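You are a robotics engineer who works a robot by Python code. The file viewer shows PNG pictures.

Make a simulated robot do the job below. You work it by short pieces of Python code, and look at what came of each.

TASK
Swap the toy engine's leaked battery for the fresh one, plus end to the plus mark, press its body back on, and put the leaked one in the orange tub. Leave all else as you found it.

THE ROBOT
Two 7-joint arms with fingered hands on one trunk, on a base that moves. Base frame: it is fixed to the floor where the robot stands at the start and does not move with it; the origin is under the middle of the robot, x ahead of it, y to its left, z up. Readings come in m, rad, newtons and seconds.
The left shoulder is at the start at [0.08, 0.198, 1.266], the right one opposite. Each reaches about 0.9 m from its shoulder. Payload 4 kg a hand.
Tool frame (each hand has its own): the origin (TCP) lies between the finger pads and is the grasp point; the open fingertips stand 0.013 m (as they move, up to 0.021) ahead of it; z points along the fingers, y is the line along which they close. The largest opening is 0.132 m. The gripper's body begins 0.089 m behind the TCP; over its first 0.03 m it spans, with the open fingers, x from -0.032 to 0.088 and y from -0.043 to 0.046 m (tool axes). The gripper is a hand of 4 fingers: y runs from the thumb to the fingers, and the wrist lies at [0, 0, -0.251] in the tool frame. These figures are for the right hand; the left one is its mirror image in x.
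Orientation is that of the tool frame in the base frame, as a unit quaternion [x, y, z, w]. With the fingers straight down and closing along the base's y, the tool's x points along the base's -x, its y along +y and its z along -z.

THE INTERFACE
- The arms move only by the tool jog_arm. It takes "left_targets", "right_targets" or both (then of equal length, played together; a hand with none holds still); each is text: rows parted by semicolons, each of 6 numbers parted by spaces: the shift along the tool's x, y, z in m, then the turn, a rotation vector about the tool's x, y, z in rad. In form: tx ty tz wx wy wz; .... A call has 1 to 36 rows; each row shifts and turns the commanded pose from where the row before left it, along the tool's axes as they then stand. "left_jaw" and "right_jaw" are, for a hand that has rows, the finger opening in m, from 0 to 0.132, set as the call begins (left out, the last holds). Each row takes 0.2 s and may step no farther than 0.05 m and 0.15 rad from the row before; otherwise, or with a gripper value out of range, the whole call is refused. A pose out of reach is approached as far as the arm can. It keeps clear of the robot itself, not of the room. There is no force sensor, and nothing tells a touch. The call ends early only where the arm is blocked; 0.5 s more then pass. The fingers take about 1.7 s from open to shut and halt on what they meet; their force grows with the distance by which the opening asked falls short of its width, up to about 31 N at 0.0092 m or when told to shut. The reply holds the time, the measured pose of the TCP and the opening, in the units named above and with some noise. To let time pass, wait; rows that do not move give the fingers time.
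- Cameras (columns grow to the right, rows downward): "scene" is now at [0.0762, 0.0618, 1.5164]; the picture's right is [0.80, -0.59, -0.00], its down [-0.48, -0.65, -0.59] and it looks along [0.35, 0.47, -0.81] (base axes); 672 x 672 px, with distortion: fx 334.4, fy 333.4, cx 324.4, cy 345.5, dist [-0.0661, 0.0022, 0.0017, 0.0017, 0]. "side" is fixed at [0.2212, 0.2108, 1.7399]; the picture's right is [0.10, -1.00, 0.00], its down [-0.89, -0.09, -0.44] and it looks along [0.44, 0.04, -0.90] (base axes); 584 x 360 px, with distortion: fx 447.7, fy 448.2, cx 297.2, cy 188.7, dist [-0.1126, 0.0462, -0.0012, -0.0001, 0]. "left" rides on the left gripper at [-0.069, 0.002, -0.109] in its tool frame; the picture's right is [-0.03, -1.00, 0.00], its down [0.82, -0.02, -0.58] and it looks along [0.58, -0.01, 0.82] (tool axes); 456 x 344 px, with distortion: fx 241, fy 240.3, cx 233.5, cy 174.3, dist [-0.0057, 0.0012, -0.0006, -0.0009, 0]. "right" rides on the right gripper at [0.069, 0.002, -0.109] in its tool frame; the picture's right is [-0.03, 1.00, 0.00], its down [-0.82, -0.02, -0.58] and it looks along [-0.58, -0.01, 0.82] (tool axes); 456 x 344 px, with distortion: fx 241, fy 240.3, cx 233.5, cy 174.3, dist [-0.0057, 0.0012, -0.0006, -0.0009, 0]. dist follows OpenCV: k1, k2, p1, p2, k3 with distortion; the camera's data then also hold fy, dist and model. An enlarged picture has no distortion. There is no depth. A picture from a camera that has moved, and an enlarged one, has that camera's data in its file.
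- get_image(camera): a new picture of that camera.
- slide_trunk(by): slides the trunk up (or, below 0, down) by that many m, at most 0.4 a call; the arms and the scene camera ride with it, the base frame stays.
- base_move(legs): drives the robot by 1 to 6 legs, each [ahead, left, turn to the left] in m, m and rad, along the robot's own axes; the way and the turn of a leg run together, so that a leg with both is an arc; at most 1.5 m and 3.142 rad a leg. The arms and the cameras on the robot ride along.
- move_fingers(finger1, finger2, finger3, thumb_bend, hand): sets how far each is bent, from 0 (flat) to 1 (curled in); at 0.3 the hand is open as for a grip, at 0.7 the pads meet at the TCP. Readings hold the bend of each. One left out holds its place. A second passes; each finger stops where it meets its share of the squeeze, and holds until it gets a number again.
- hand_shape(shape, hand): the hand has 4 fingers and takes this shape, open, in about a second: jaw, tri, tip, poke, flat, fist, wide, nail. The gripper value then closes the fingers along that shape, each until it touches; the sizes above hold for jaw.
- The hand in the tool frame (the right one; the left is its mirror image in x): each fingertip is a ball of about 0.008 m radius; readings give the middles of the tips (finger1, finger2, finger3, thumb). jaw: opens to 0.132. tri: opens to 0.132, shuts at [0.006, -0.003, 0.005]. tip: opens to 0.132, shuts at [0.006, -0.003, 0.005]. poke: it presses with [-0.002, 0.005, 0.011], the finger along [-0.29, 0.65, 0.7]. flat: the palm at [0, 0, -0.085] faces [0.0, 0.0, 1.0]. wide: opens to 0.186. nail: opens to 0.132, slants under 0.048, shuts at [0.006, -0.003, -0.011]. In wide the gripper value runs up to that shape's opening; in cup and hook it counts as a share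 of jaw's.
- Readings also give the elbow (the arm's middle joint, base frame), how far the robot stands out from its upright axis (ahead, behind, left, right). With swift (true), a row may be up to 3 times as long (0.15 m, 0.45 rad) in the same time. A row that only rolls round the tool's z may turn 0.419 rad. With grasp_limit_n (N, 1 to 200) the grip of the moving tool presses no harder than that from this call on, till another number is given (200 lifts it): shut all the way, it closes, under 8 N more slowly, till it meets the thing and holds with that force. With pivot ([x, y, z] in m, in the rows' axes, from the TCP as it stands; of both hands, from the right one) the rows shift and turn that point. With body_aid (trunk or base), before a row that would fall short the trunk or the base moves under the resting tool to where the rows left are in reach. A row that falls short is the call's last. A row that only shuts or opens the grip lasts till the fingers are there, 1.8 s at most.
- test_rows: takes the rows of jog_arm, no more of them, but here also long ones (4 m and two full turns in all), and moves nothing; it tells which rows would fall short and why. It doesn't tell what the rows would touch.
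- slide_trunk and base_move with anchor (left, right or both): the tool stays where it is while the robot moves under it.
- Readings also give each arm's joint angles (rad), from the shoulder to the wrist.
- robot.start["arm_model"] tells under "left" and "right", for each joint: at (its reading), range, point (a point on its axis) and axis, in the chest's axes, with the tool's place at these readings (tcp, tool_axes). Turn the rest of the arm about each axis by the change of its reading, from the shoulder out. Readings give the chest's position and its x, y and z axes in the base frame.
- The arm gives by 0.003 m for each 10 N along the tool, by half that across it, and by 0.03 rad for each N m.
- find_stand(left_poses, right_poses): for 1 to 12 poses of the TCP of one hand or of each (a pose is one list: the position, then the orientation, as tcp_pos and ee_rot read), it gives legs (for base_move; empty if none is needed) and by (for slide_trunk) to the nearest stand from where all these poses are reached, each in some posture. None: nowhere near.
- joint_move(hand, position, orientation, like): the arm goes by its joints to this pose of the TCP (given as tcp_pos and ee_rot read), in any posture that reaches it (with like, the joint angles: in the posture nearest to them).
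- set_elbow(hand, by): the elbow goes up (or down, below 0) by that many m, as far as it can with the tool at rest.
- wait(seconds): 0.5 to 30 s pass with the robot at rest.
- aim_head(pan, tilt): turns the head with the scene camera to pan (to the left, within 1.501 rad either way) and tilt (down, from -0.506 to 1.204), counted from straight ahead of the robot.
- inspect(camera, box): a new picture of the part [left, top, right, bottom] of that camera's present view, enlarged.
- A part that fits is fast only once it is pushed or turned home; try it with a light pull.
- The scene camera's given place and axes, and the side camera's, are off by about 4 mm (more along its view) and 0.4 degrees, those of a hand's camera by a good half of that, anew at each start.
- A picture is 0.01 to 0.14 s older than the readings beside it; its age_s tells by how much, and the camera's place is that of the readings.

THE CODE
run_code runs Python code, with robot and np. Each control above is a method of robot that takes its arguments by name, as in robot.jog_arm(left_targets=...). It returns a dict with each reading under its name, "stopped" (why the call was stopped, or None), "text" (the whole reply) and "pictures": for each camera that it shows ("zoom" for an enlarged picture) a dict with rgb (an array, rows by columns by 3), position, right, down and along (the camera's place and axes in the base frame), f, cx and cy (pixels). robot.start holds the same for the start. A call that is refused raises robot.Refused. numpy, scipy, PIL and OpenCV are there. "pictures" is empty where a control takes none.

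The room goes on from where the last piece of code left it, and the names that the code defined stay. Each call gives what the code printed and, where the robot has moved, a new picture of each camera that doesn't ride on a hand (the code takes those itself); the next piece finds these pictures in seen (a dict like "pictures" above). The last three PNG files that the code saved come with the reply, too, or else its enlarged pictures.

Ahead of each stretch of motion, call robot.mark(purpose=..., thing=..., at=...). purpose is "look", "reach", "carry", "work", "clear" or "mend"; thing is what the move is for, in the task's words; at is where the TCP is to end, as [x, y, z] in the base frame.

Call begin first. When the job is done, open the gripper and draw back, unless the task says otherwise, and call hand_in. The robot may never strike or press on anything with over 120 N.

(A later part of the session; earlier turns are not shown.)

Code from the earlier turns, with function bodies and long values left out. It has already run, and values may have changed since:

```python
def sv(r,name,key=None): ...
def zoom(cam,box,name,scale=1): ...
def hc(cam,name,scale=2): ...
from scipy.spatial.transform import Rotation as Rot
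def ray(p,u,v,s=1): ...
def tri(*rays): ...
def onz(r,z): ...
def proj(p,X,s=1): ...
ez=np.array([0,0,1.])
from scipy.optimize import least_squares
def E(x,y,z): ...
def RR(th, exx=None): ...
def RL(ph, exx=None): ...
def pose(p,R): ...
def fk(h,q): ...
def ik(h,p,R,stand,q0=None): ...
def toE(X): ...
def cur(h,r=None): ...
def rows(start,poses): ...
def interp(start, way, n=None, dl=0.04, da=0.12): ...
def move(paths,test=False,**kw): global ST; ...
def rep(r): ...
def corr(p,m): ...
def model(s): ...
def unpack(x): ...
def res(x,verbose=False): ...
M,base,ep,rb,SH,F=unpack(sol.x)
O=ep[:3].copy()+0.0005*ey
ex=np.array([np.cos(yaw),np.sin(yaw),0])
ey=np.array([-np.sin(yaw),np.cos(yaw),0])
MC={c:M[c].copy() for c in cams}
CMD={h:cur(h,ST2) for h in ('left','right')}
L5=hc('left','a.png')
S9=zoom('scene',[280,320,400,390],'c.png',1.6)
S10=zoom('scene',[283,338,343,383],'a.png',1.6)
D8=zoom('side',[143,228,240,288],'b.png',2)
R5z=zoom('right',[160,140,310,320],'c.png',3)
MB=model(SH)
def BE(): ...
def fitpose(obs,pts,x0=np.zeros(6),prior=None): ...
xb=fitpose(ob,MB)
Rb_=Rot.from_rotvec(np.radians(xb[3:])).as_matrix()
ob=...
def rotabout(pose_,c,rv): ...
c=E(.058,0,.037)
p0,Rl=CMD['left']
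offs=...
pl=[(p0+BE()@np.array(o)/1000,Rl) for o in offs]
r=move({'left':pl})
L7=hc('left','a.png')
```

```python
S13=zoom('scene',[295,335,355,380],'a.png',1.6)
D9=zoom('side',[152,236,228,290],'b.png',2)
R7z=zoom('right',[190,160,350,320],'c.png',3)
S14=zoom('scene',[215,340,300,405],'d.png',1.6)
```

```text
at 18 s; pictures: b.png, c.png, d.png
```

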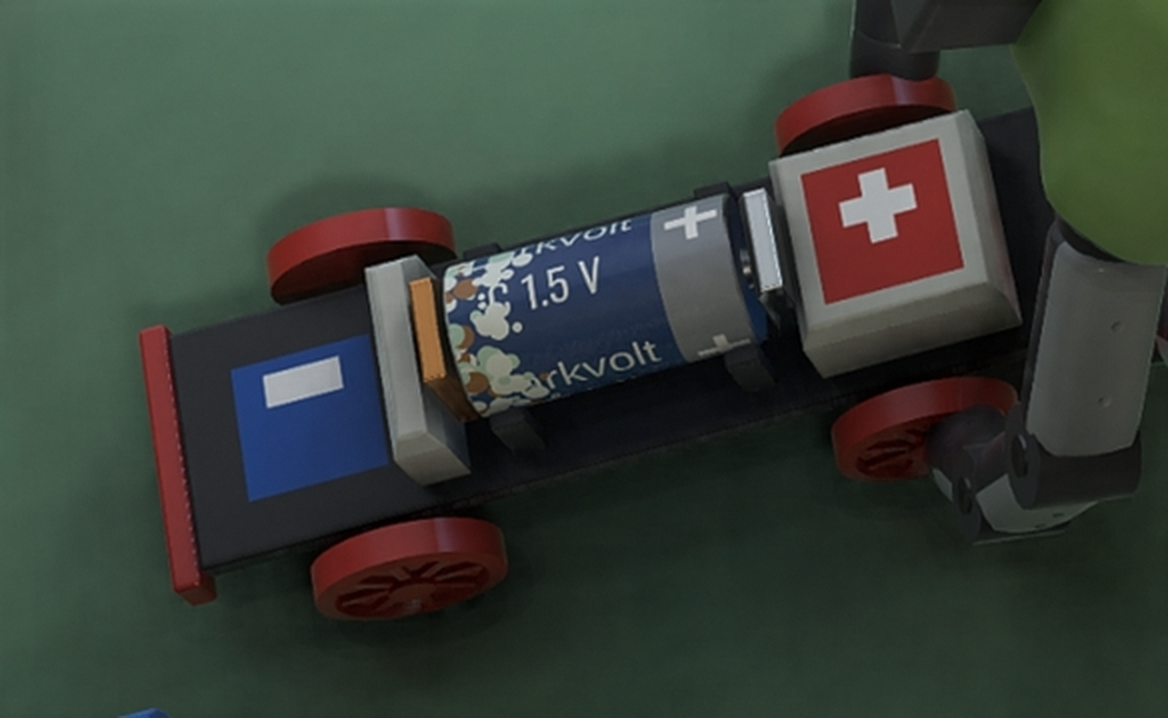

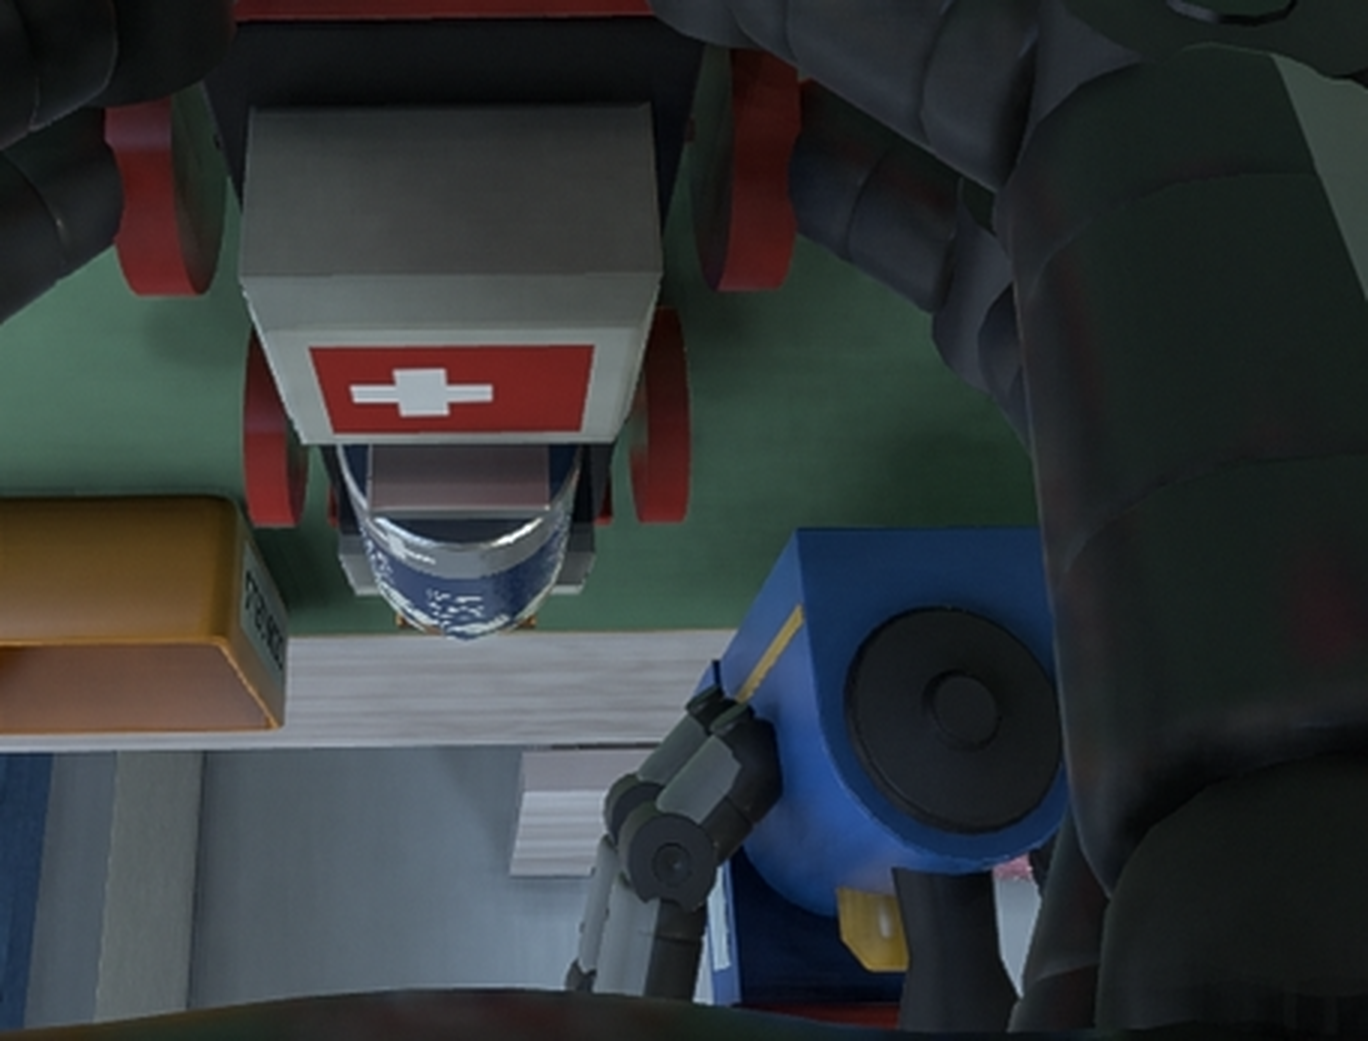

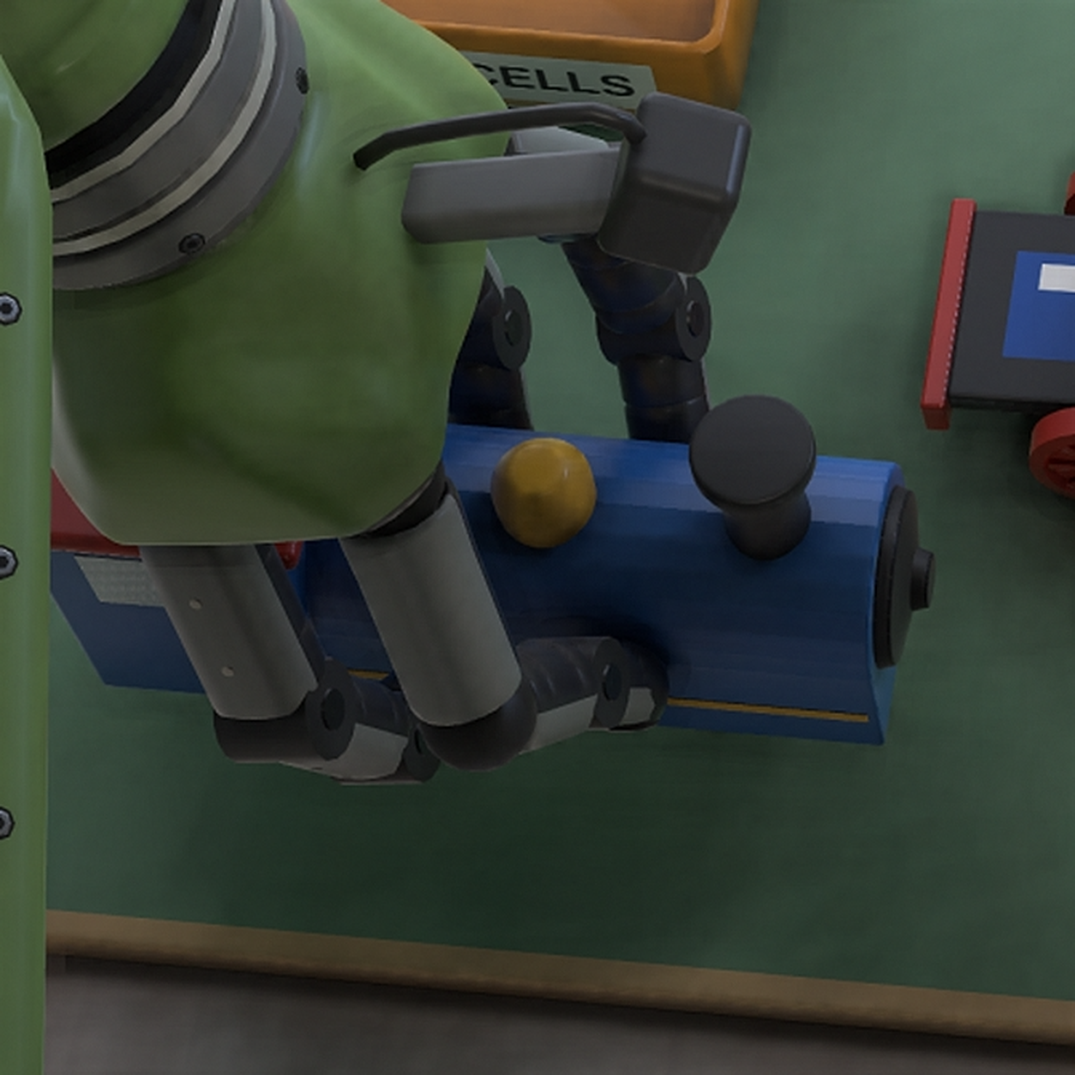

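View /workdir/runs/start0/a.png

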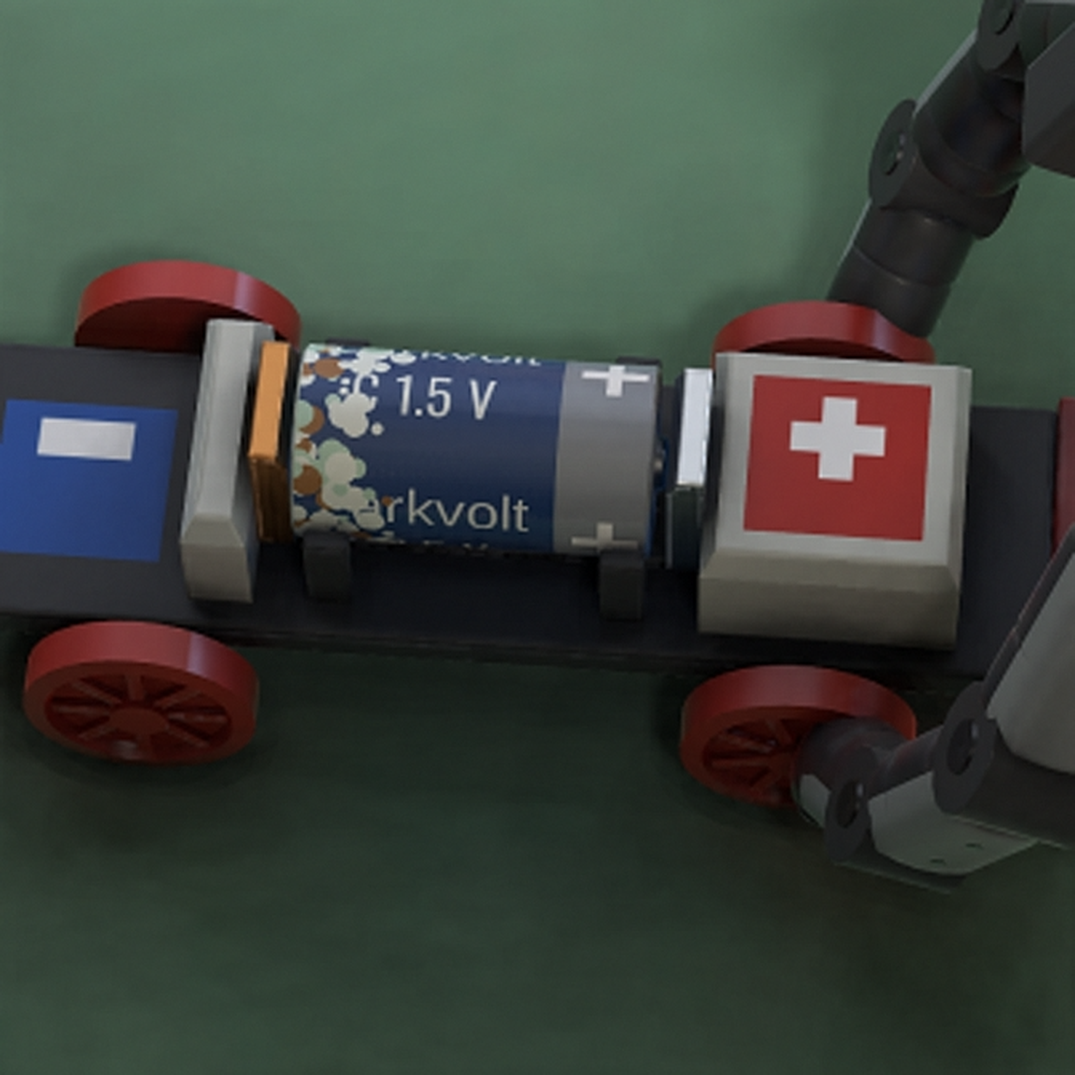

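```python
ob=[(S14,1.6,'scene',k,v) for k,v in {'chim':(752,450),'cab bottom rear':(104,684),'boiler bot front':(883,744),'stripe front':(868,718),'win bl':(100,601),'knob':(930,580)}.items()]
ob+=[(R7z,3,'right',k,v) for k,v in {'boiler bot front far':(799,529),'knob':(966,708)}.items()]
ob+=[(L7,2,'left',k,v) for k,v in {'chim':(474,130),'dome':(466,344),'roof far front':(349,511),'roof near front':(580,514)}.items()]
xb=fitpose(ob,MB,x0=np.array([-150,-75,-3,0,0,0.]))
def T(*a):
    X,e=tri(*[ray(corr(p,MC[c]),*uv,sc) for p,sc,c,uv in a]);return toE(X),np.round(e*1000,1)
s=lambda uv:(S13,1.6,'scene',uv);d=lambda uv:(D9,2,'side',uv);rr=lambda uv:(R7z,3,'right',uv)
CH={}
for k,a in {'red FF':[s((931,386)),d((939,139)),rr((309,349))],'red NF':[s((923,541)),d((963,266)),rr((595,345))],'red FR':[s((753,375)),d((801,175)),rr((333,433))],'red NR':[s((743,530)),d((826,304)),rr((583,431))],
 'block bot NF':[s((956,648)),d((1021,324)),rr((649,102))],'block bot NR':[s((698,632)),d((825,379))],'plate top near':[s((698,486)),d((781,288)),rr((548,510))],'plate top far':[s((710,369)),d((763,189)),rr((373,513))],
 'plate top near rear':[s((676,484)),d((762,292))],
 'copper top far rear':[s((262,342)),d((411,281))],'copper top near rear':[s((250,457)),d((424,380))],'copper top near front':[s((277,458)),d((445,376))],'copper bot near front':[s((290,542)),d((480,417))],
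 'wall bot NF':[s((251,601)),d((470,474))],'wall bot NR':[s((189,597)),d((421,485))],'blue FR':[s((6,400)),d((232,370))],
 'post F bot front':[s((642,619)),d((774,388))],'post F top rear':[s((602,560)),d((727,364))],'post R bot front':[s((349,599)),d((546,447))],'post R top rear':[s((303,541)),d((493,428))],
 'cell plus':[s((615,378)),d((690,221))],'cell 5':[s((440,398)),d((560,283))],'hub rear':[s((140,718)),d((412,592))]}.items():
    CH[k]=T(*a)[0];print(k,*T(*a))
```

```text
pose mm/deg [-152.6   -77.28    1.04   -1.76    0.18    0.09] res [-0.7 -1.1  0.9  0.1  0.2 -0.3 -0.  -0.5  0.9 -0.7 -2.  -0.1  1.  -0.6
 -0.2 -2.1  0.3 -0.5  0.9  0.2  0.   0.1  0.5  1. ]
red FF [46.3 12.7 44.3] [0.6 0.8 1. ]
red NF [ 46.3 -11.2  44.5] [0.5 0.4 0.8]
red FR [22.1 12.6 43.5] [0.7 0.8 1. ]
red NR [ 22.4 -11.5  43.9] [0.6 0.6 0.7]
block bot NF [ 52.2 -16.7  24.3] [0.3 0.5 0.8]
block bot NR [ 17.3 -16.9  21.7] [0.4 0.4]
plate top near [16.1 -8.4 49.7] [0.7 0.9 1.1]
plate top far [16.3  9.3 49.9] [0.6 0.6 0.7]
plate top near rear [12.9 -7.8 47. ] [0.4 0.4]
copper top far rear [-45.1  11.2  42.8] [0.4 0.4]
copper top near rear [-44.8  -7.4  44.5] [0.1 0.1]
copper top near front [-41.   -8.3  46.5] [0.1 0.1]
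copper bot near front [-39.9  -9.8  25.6] [0.2 0.2]
wall bot NF [-44.2 -17.8  21.9] [0.3 0.3]
wall bot NR [-53.  -16.7  19.5] [0.3 0.3]
blue FR [-82.4  13.   17. ] [0.4 0.4]
post F bot front [  9.5 -18.1  26.9] [0.2 0.2]
post F top rear [  3.8 -15.5  38.1] [0.4 0.4]
post R bot front [-30.7 -16.8  23. ] [0.3 0.3]
post R top rear [-36.6 -15.8  37. ] [0.5 0.5]
cell plus [ 3.3  7.6 47.4] [0.2 0.2]
cell 5 [-20.    2.9  46.2] [0.3 0.3]
hub rear [-58.1 -33.3  14.6] [0.2 0.2]
at 18 s; pictures: none, as the robot has not moved
```

```python
p0,Rl=CMD['left']
pl=[(p0+z*ez,Rl) for z in (-0.012,-0.020,-0.0243)]
robot.mark(purpose='carry',thing="toy engine's body",at=[float(v) for v in pl[-1][0]])
r=move({'left':pl})
L8=hc('left','a.png')
Lset=CMD['left']
robot.mark(purpose='clear',thing="toy engine's body",at=[float(v) for v in pl[-1][0]])
r=robot.hand_shape(shape='tip',hand='left');ST=r;rep(r);print(r['left_fingertips'],r['left_bend'],r['left_shape'])
L9=hc('left','b.png');S15=zoom('scene',[205,330,310,415],'c.png',1.6)
```

```text
left [-154.7  -76.    28.4] cmd [-155.2  -73.4   26.7] rot err [-0.36 -0.05 -0.05] gap 0.0359 q [0.171, -0.597, 1.169, 1.197, 2.583, 2.276, 2.215]
right [58.  -0.7 20.6] cmd [58.1 -2.  22.7] rot err [-0.01 -0.18  0.11] gap 0.036 q [-0.178, -0.157, 0.824, 1.089, 2.861, 2.058, -0.469]
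t 19.3 chest [0.0521, 0.2607, 1.2575]
left [-154.9  -76.    28. ] cmd [-155.2  -73.4   26.7] rot err [-0.36 -0.05 -0.05] gap 0.1233 q [0.171, -0.599, 1.169, 1.197, 2.583, 2.274, 2.217]
right [58.  -0.6 20.4] cmd [58.1 -2.  22.7] rot err [-0.07 -0.09  0.12] gap 0.036 q [-0.178, -0.157, 0.824, 1.089, 2.861, 2.058, -0.469]
t 20.2 chest [0.0523, 0.2607, 1.2574]
[[-0.0185, 0.0711, 0.0066], [0.0183, 0.0711, 0.0066], [0.0179, -0.0701, 0.0061], [-0.0189, -0.0712, 0.0068]] [0.32, 0.31, 0.32, 0.32] tip
at 20 s; pictures: scene, side, a.png, b.png, c.png
```

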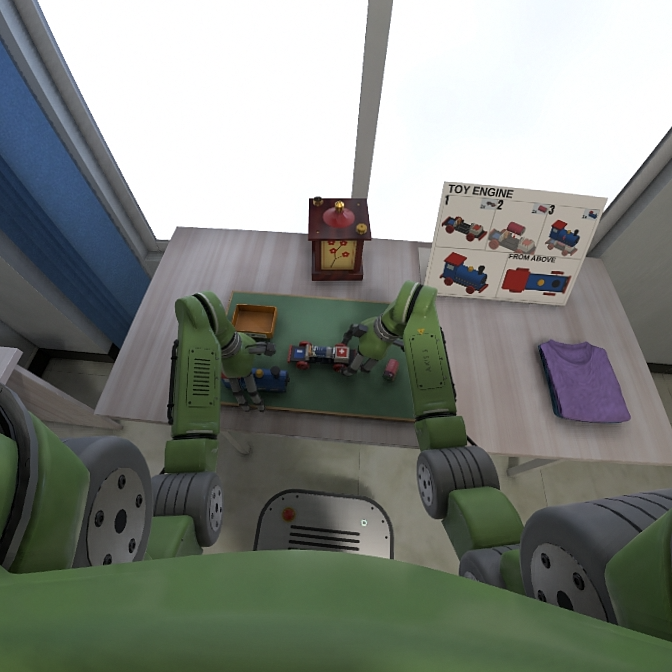

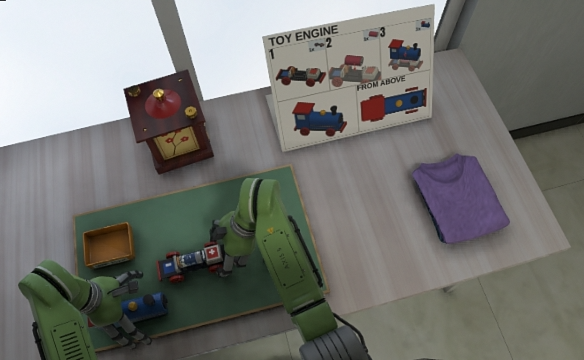

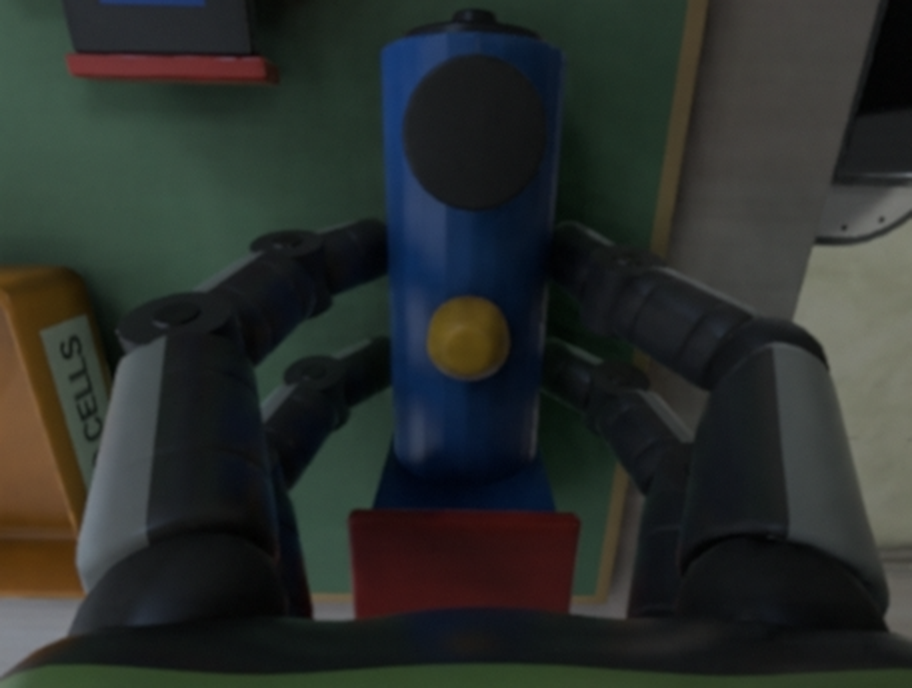

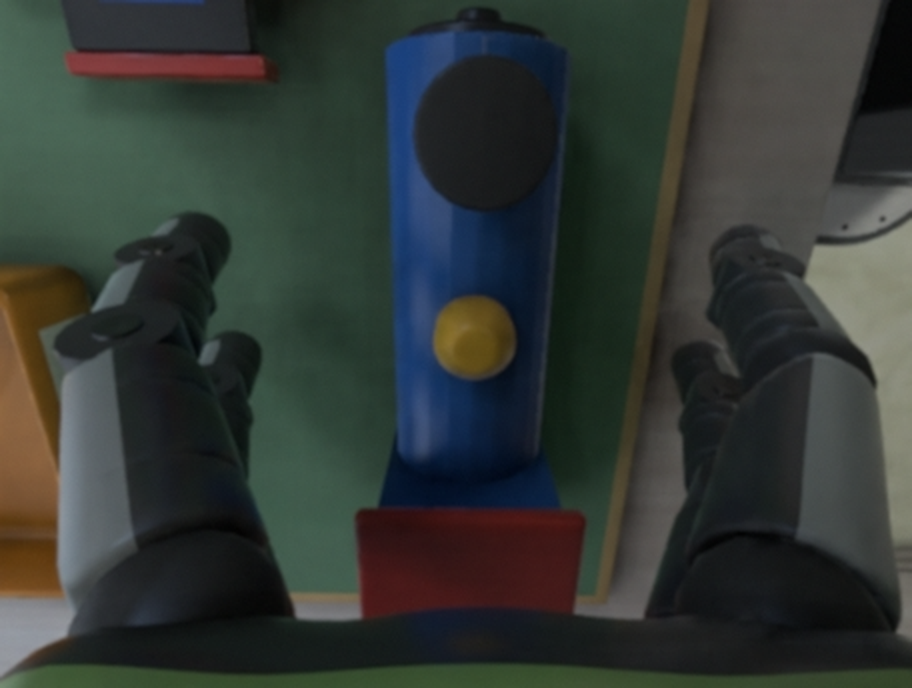

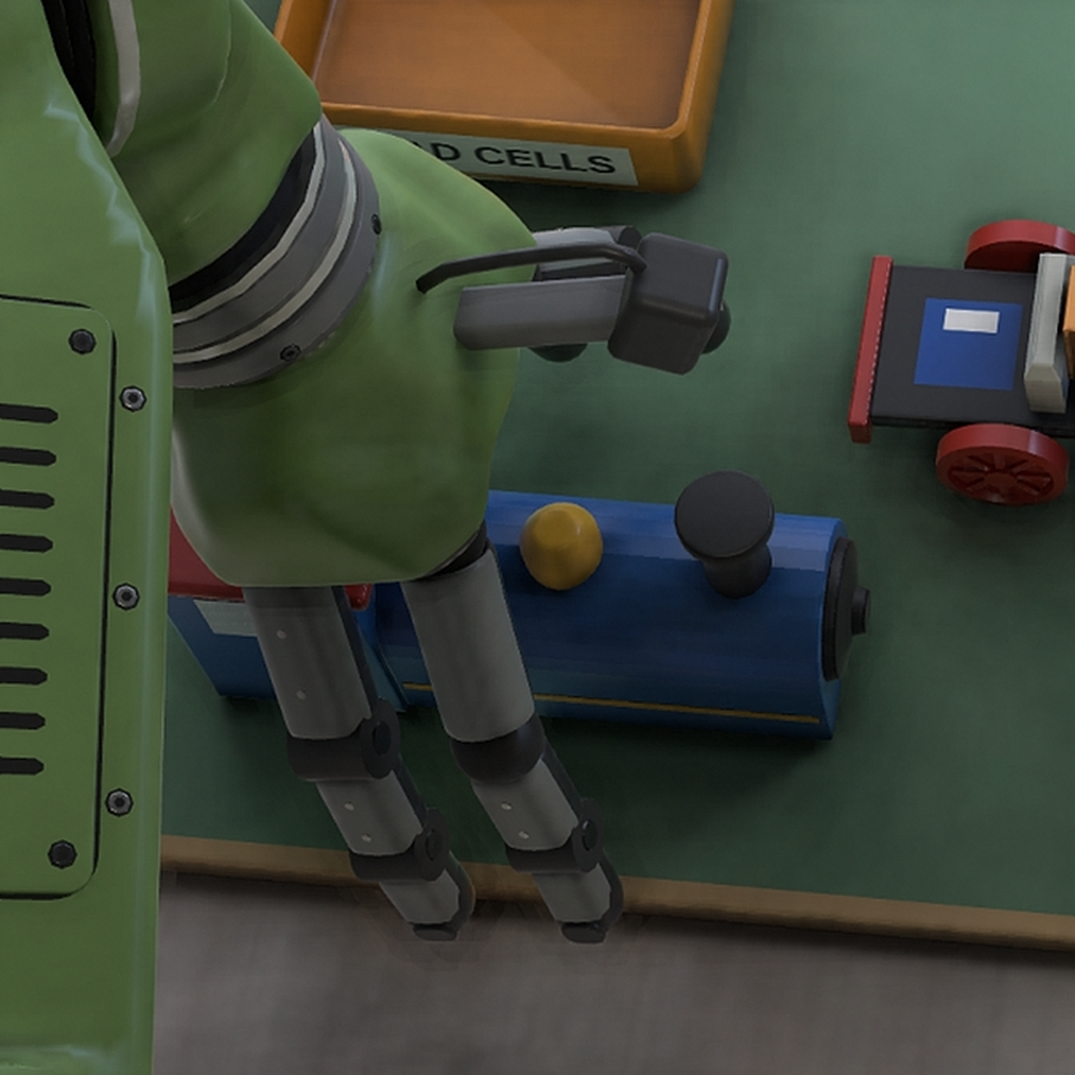

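```python
Rl=RL(15)
print('current cmd vs RL(15)',np.degrees(Rot.from_matrix(CMD['left'][1]@Rl.T).as_rotvec()))
Bold=E(-.0135,0,.0355)
Lb=Bold-Rl@np.array([-0.006,-0.003,0.005])
p0=CMD['left'][0]
pre=Lb+0.045*ez
pl=[(p0+0.035*ez,Rl),(p0+0.068*ez+0.002*ex,Rl)]
pl+=interp(pl[-1],([E(-.13,-.06,.125),E(-.03,0,.125),pre],Rl),n=6)
print([toE(p) for p,_ in pl])
robot.mark(purpose='reach',thing='leaked battery',at=[float(v) for v in Lb])
r=move({'left':pl},left_jaw=0.046)
print(r['left_fingertips'],r['left_bend'])
L10=hc('left','a.png');R10=hc('right','b.png');S16=zoom('scene',[280,320,400,390],'c.png',1.6)
```

```text
current cmd vs RL(15) [ 0.  0. -0.]
[array([-155.2,  -73.4,   61.7]), array([-153.2,  -73.4,   94.7]), array([-132.3,  -61.2,  108.8]), array([-108.6,  -47.1,  114.8]), array([-84.3, -32.8, 116.2]), array([-60. , -18.6, 113.2]), array([-36.8,  -5.4, 104.3]), array([-20.6,   3. ,  83.8])]
left [-20.7   3.1  83.7] cmd [-20.6   3.   83.8] rot err [-0.5   0.15  0.  ] gap 0.04 q [-0.187, -0.201, 1.04, 1.08, 2.517, 2.375, 2.532]
right [58.1 -0.6 20.5] cmd [58.1 -2.  22.7] rot err [-0.07 -0.09  0.12] gap 0.036 q [-0.178, -0.159, 0.824, 1.091, 2.861, 2.058, -0.469]
t 22.4 chest [0.0539, 0.2607, 1.2577]
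[[-0.0177, 0.0222, 0.0037], [0.0183, 0.024, 0.0037], [0.0181, -0.0224, 0.0043], [-0.019, -0.0281, 0.0039]] [0.61, 0.61, 0.61, 0.57]
at 22 s; pictures: scene, side, a.png, b.png, c.png
```

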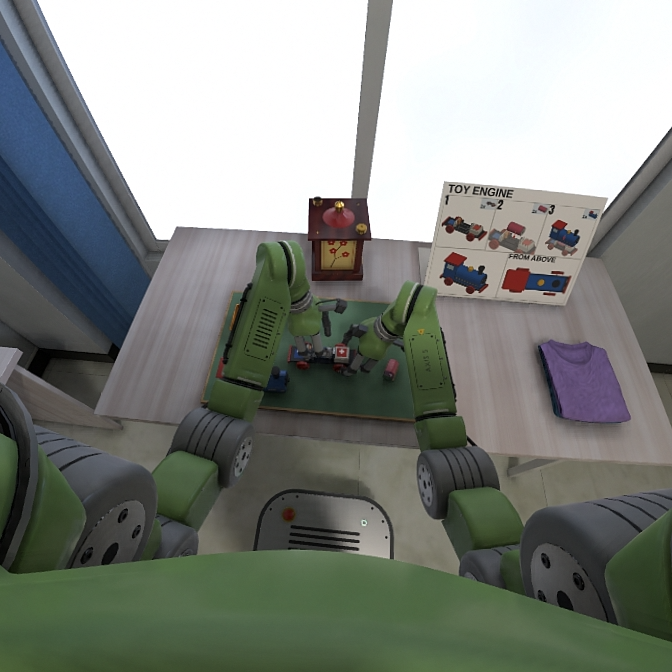

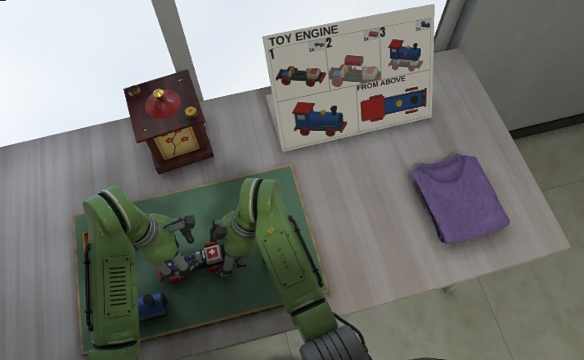

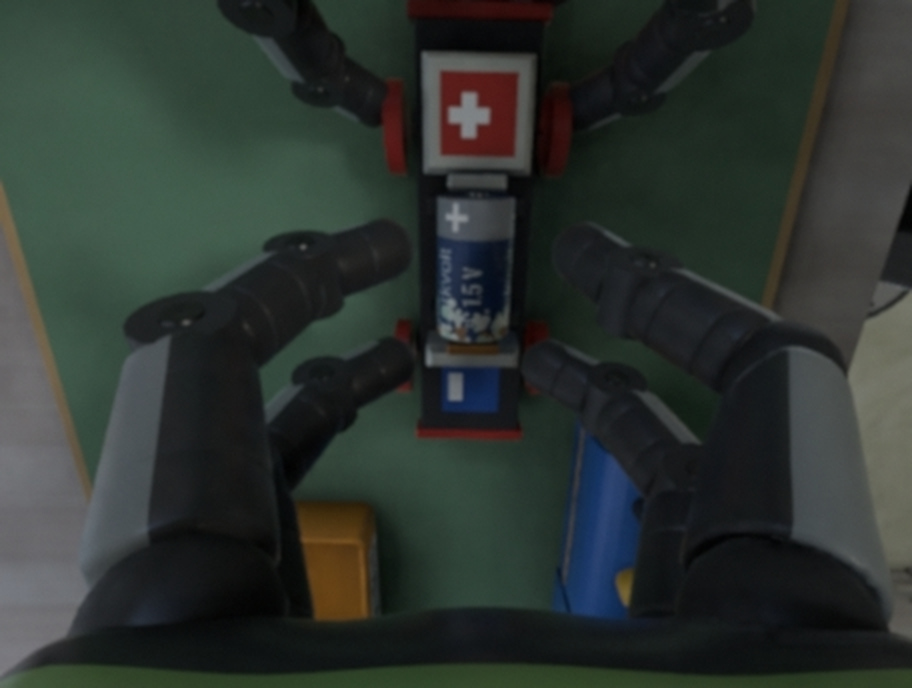

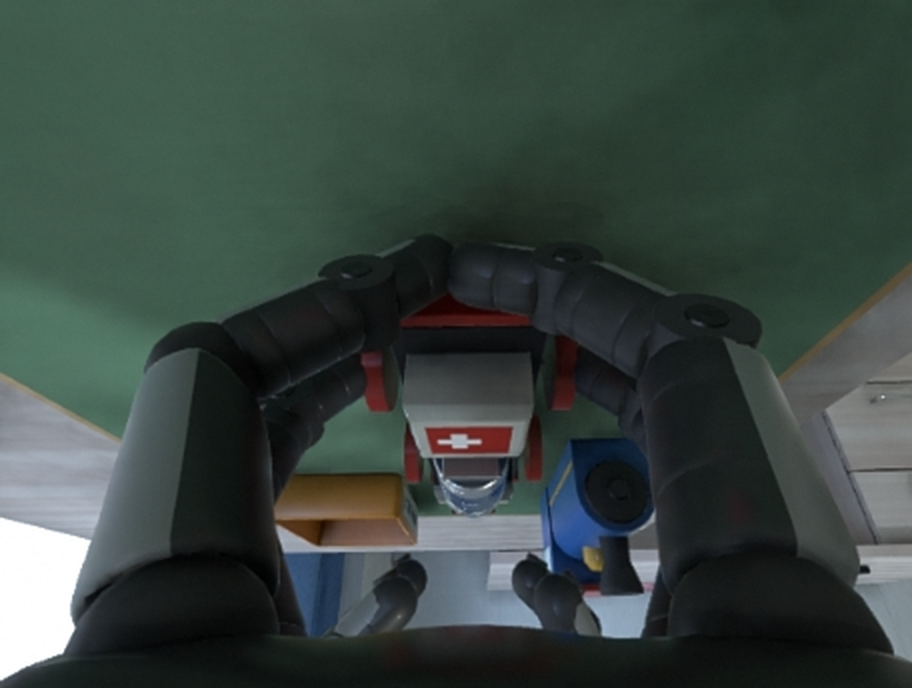

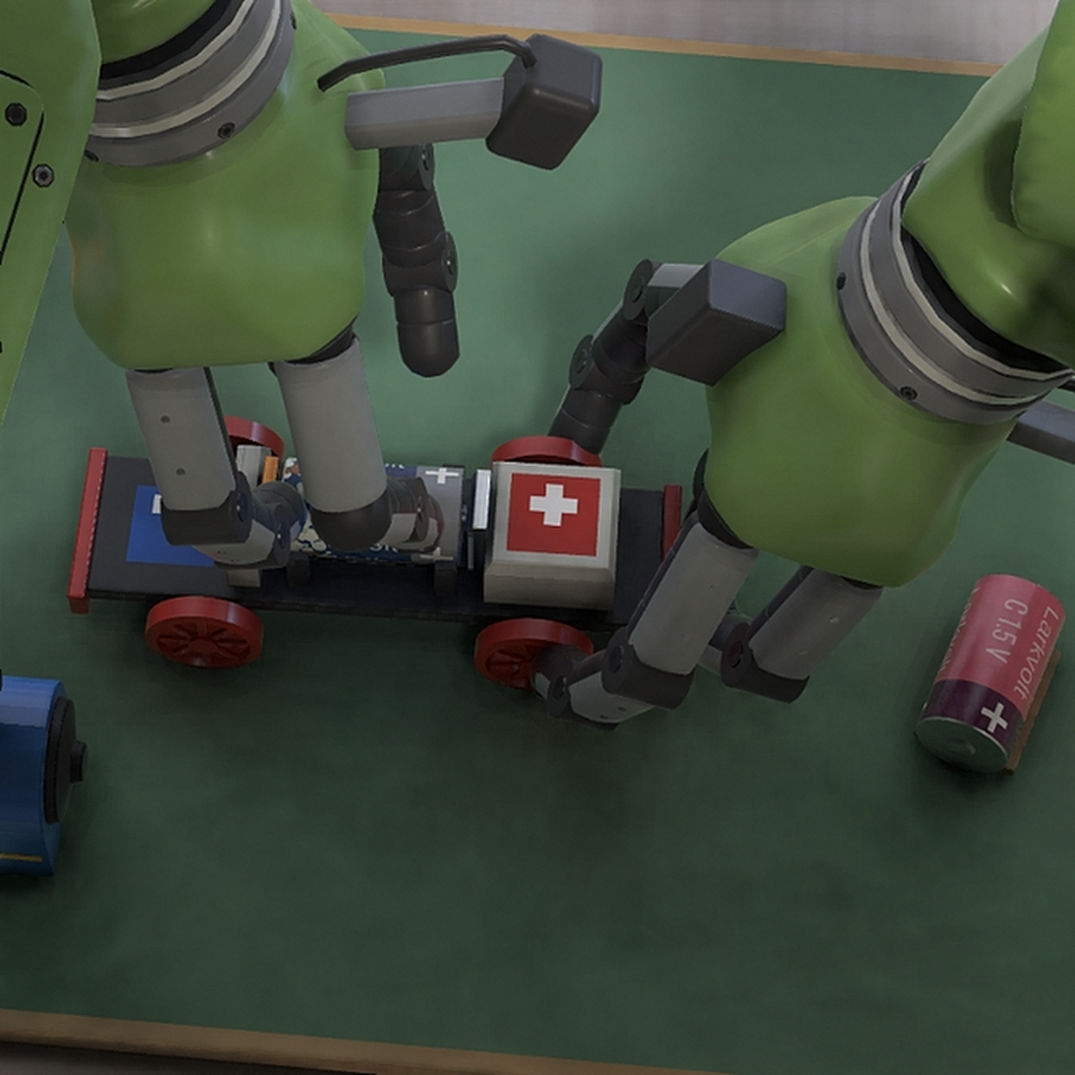

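```python
def toolpt(p,c,h,uv,sc,xplane,st):
    o,dv=ray(corr(p,MC[c]),*uv,sc);pt,Rt=cur(h,st);o=Rt.T@(o-pt);dv=Rt.T@dv
    return np.round(1000*(o+dv*(xplane-o[0])/dv[0]),1)
ST4=ST
for uv in [(297,244),(180,317),(644,262)]: print(toolpt(L10,'left','left',uv,2,-0.027,ST4))
for uv in [(317,373),(617,375)]: print(toolpt(L10,'left','left',uv,2,0.009,ST4))
print('open',[toolpt(L9,'left','left',uv,2,-0.027,ST4) for uv in [(156,250),(116,327)]])
L10z=zoom('left',[170,10,310,225],'a.png',3)
print(proj(corr(L10z,MC['left']),[Bold,E(-.039,0,.0355),E(.011,0,.0355)]+[E(*(CH[k]/1000)) for k in ['red FF','red NF','red FR','red NR']],3))
```

```text
[-27.   37.2 -17.8]
[-27.   47.  -47.5]
[-27.  -33.9 -22.9]
[  9.   39.2 -15.4]
[  9.  -38.1 -14. ]
open [array([ -27. , -235.3, -328.2]), array([ -27. , -211.8, -253.6])]
[[675.5113 577.0353]
 [670.5621 739.7131]
 [680.7641 404.3801]
 [590.7585 104.8764]
 [782.3885 110.4341]
 [590.7486 315.3908]
 [772.8364 317.6115]]
at 22 s; pictures: a.png
```

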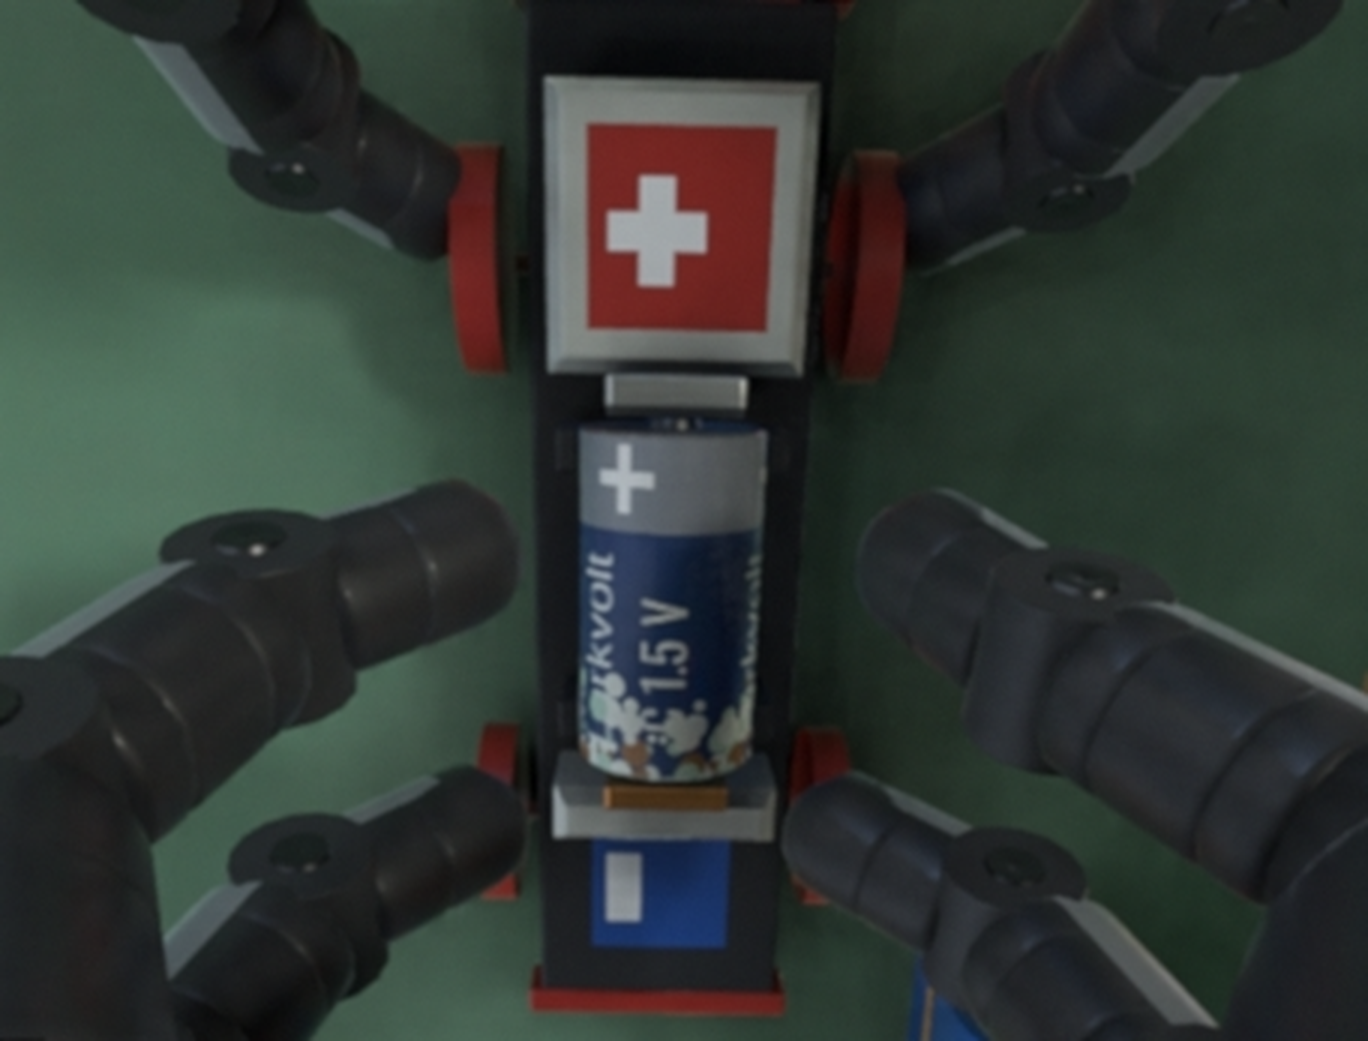

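```python
Rl=RL(22)
Bold=E(-.016,0.0003,.0345)
PIN_L=np.array([0.018,0,0.0045])
Lb=Bold-Rl@PIN_L
pl=interp(CMD['left'],([Lb+0.035*ez,Lb],Rl),n=5)
print([toE(p) for p,_ in pl])
robot.mark(purpose='reach',thing='leaked battery',at=[float(v) for v in Lb])
r=move({'left':pl},left_jaw=0.062)
print(r['left_fingertips'],r['left_bend'])
L11=hc('left','a.png');R11z=zoom('right',[170,170,310,310],'b.png',2.5);S17=zoom('scene',[290,330,360,390],'c.png',1.6)
```

```text
[array([-12.1,   1.8,  80.2]), array([-6.1,  1. , 73. ]), array([-2.9,  0.6, 64.1]), array([-1.4,  0.4, 54.8]), array([-1. ,  0.3, 45.4])]
left [-1.1 -1.4 47.2] cmd [-1.   0.3 45.4] rot err [-0.4   0.12 -0.29] gap 0.0614 q [-0.169, -0.183, 0.878, 1.138, 2.758, 2.183, 2.639]
right [58.2 -0.8 20.5] cmd [58.1 -2.  22.7] rot err [-0.07 -0.09  0.12] gap 0.036 q [-0.178, -0.159, 0.824, 1.091, 2.861, 2.058, -0.469]
t 24.1 chest [0.0535, 0.2606, 1.2576]
[[-0.018, 0.0389, 0.0048], [0.0179, 0.039, 0.0052], [0.0183, -0.0384, 0.0051], [-0.0189, -0.0387, 0.0049]] [0.52, 0.52, 0.51, 0.51]
at 24 s; pictures: scene, side, a.png, b.png, c.png
```

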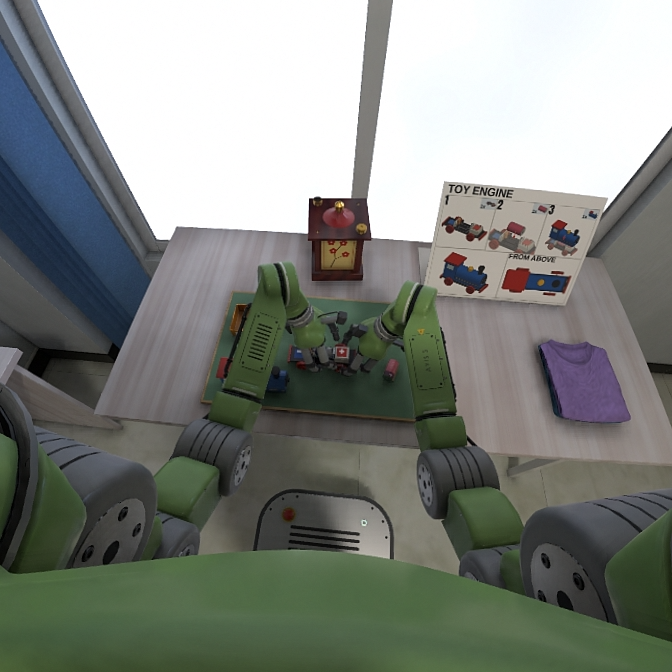

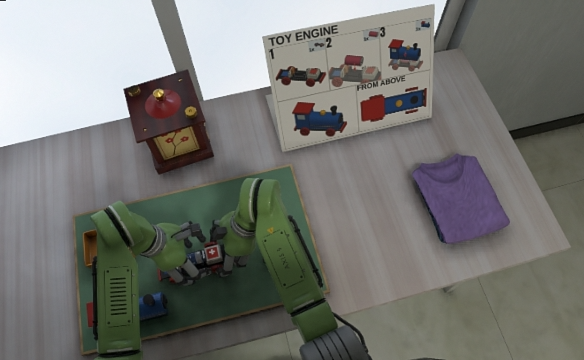

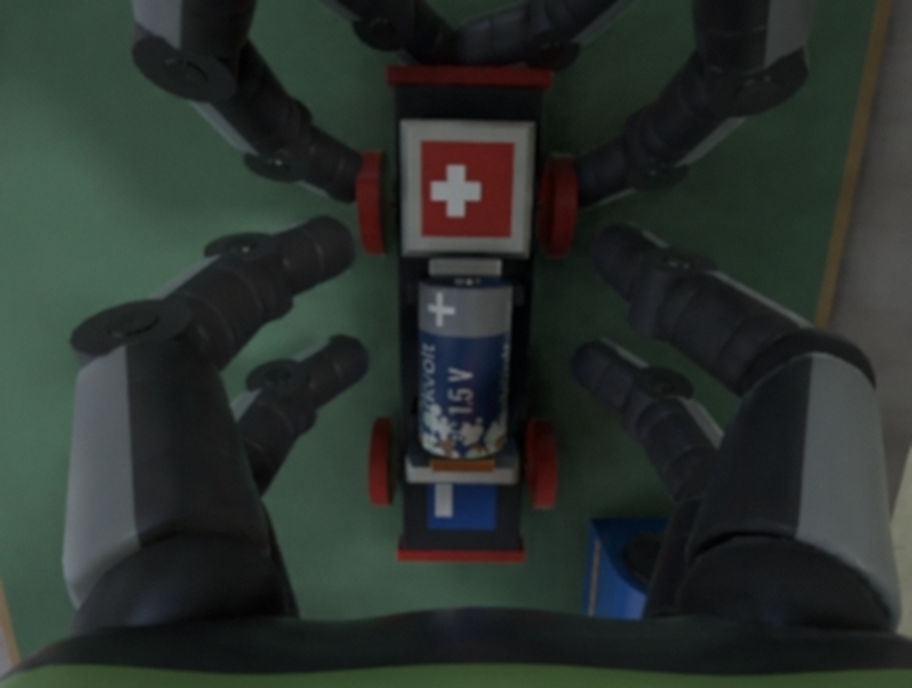

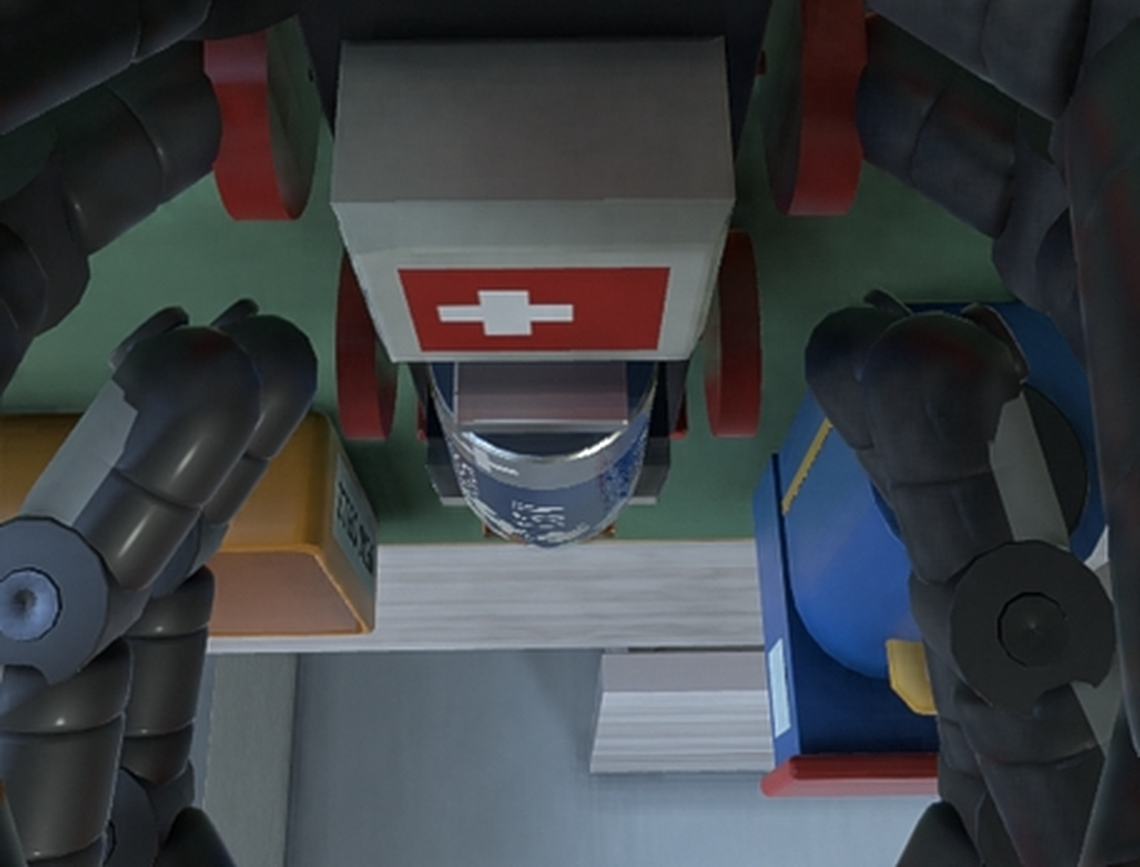

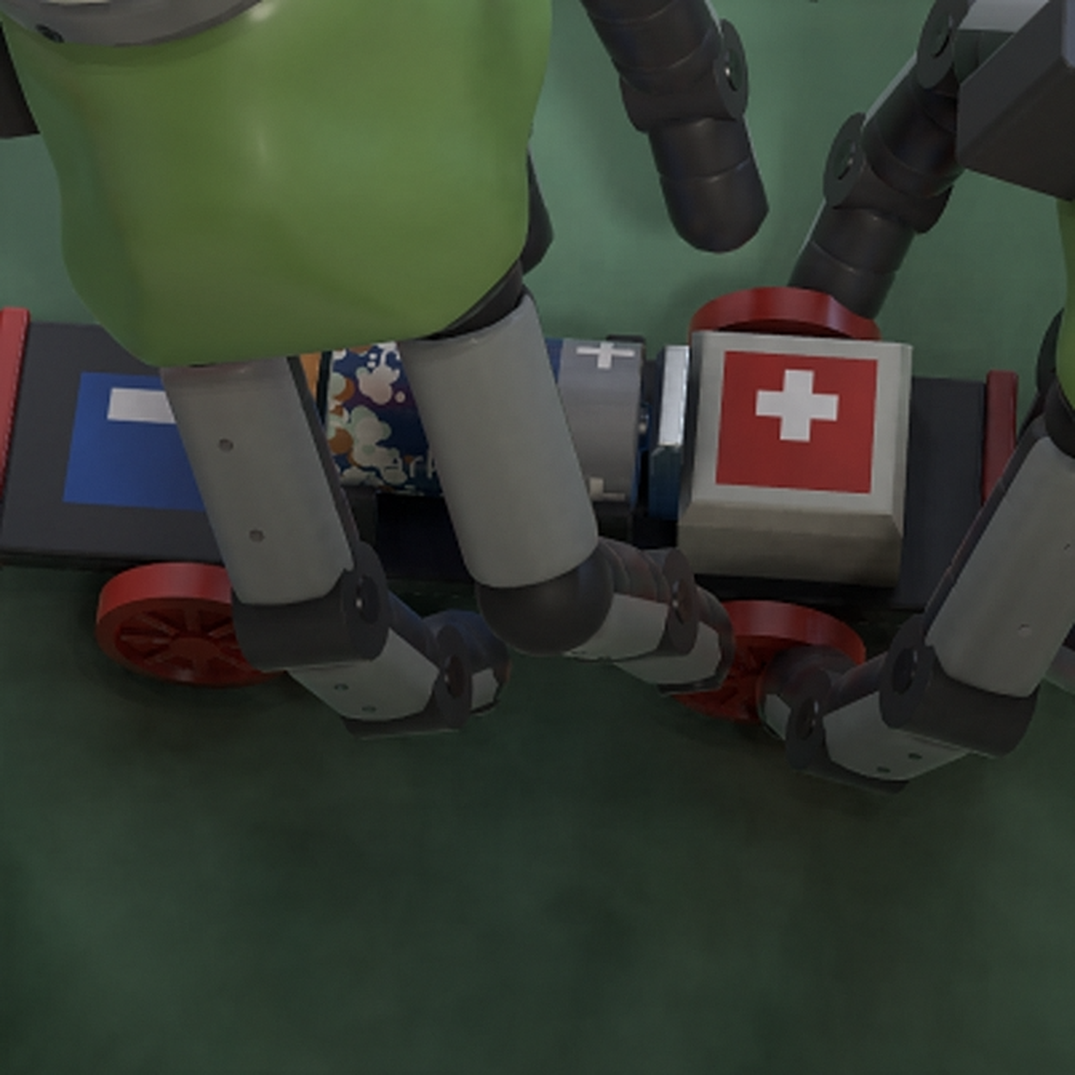

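```python
robot.mark(purpose='reach',thing='leaked battery',at=[float(v) for v in Lb])
r=move({'left':[(CMD['left'][0]+0.0017*ey-0.0025*ez,CMD['left'][1])]})
r=robot.move_fingers(finger2=0.72,finger3=0.72,hand='left');ST=r;rep(r);print(r['left_fingertips'],r['left_bend'])
L12=hc('left','a.png');R12z=zoom('right',[170,170,310,310],'b.png',2.5)
```

```text
left [ 0.   1.2 43. ] cmd [-1.   2.  42.9] rot err [-0.48  0.23 -0.24] gap 0.0614 q [-0.168, -0.176, 0.869, 1.133, 2.765, 2.171, 2.642]
right [58.2 -0.7 20.5] cmd [58.1 -2.  22.7] rot err [-0.07 -0.09  0.12] gap 0.036 q [-0.178, -0.159, 0.824, 1.091, 2.861, 2.058, -0.469]
t 24.7 chest [0.0536, 0.2607, 1.2576]
left [-0.5  0.5 45.1] cmd [-1.   2.  42.9] rot err [-0.48  0.23 -0.24] gap 0.0618 q [-0.168, -0.173, 0.871, 1.129, 2.759, 2.178, 2.639]
right [58.3 -0.7 20. ] cmd [58.1 -2.  22.7] rot err [ 0.24 -0.15  0.06] gap 0.0358 q [-0.178, -0.161, 0.822, 1.093, 2.862, 2.054, -0.469]
t 26.0 chest [0.054, 0.2608, 1.258]
[[-0.018, 0.0389, 0.0048], [0.0179, 0.0223, 0.007], [0.0181, -0.0218, 0.0078], [-0.0189, -0.0387, 0.0049]] [0.52, 0.61, 0.61, 0.51]
at 26 s; pictures: scene, side, a.png, b.png
```

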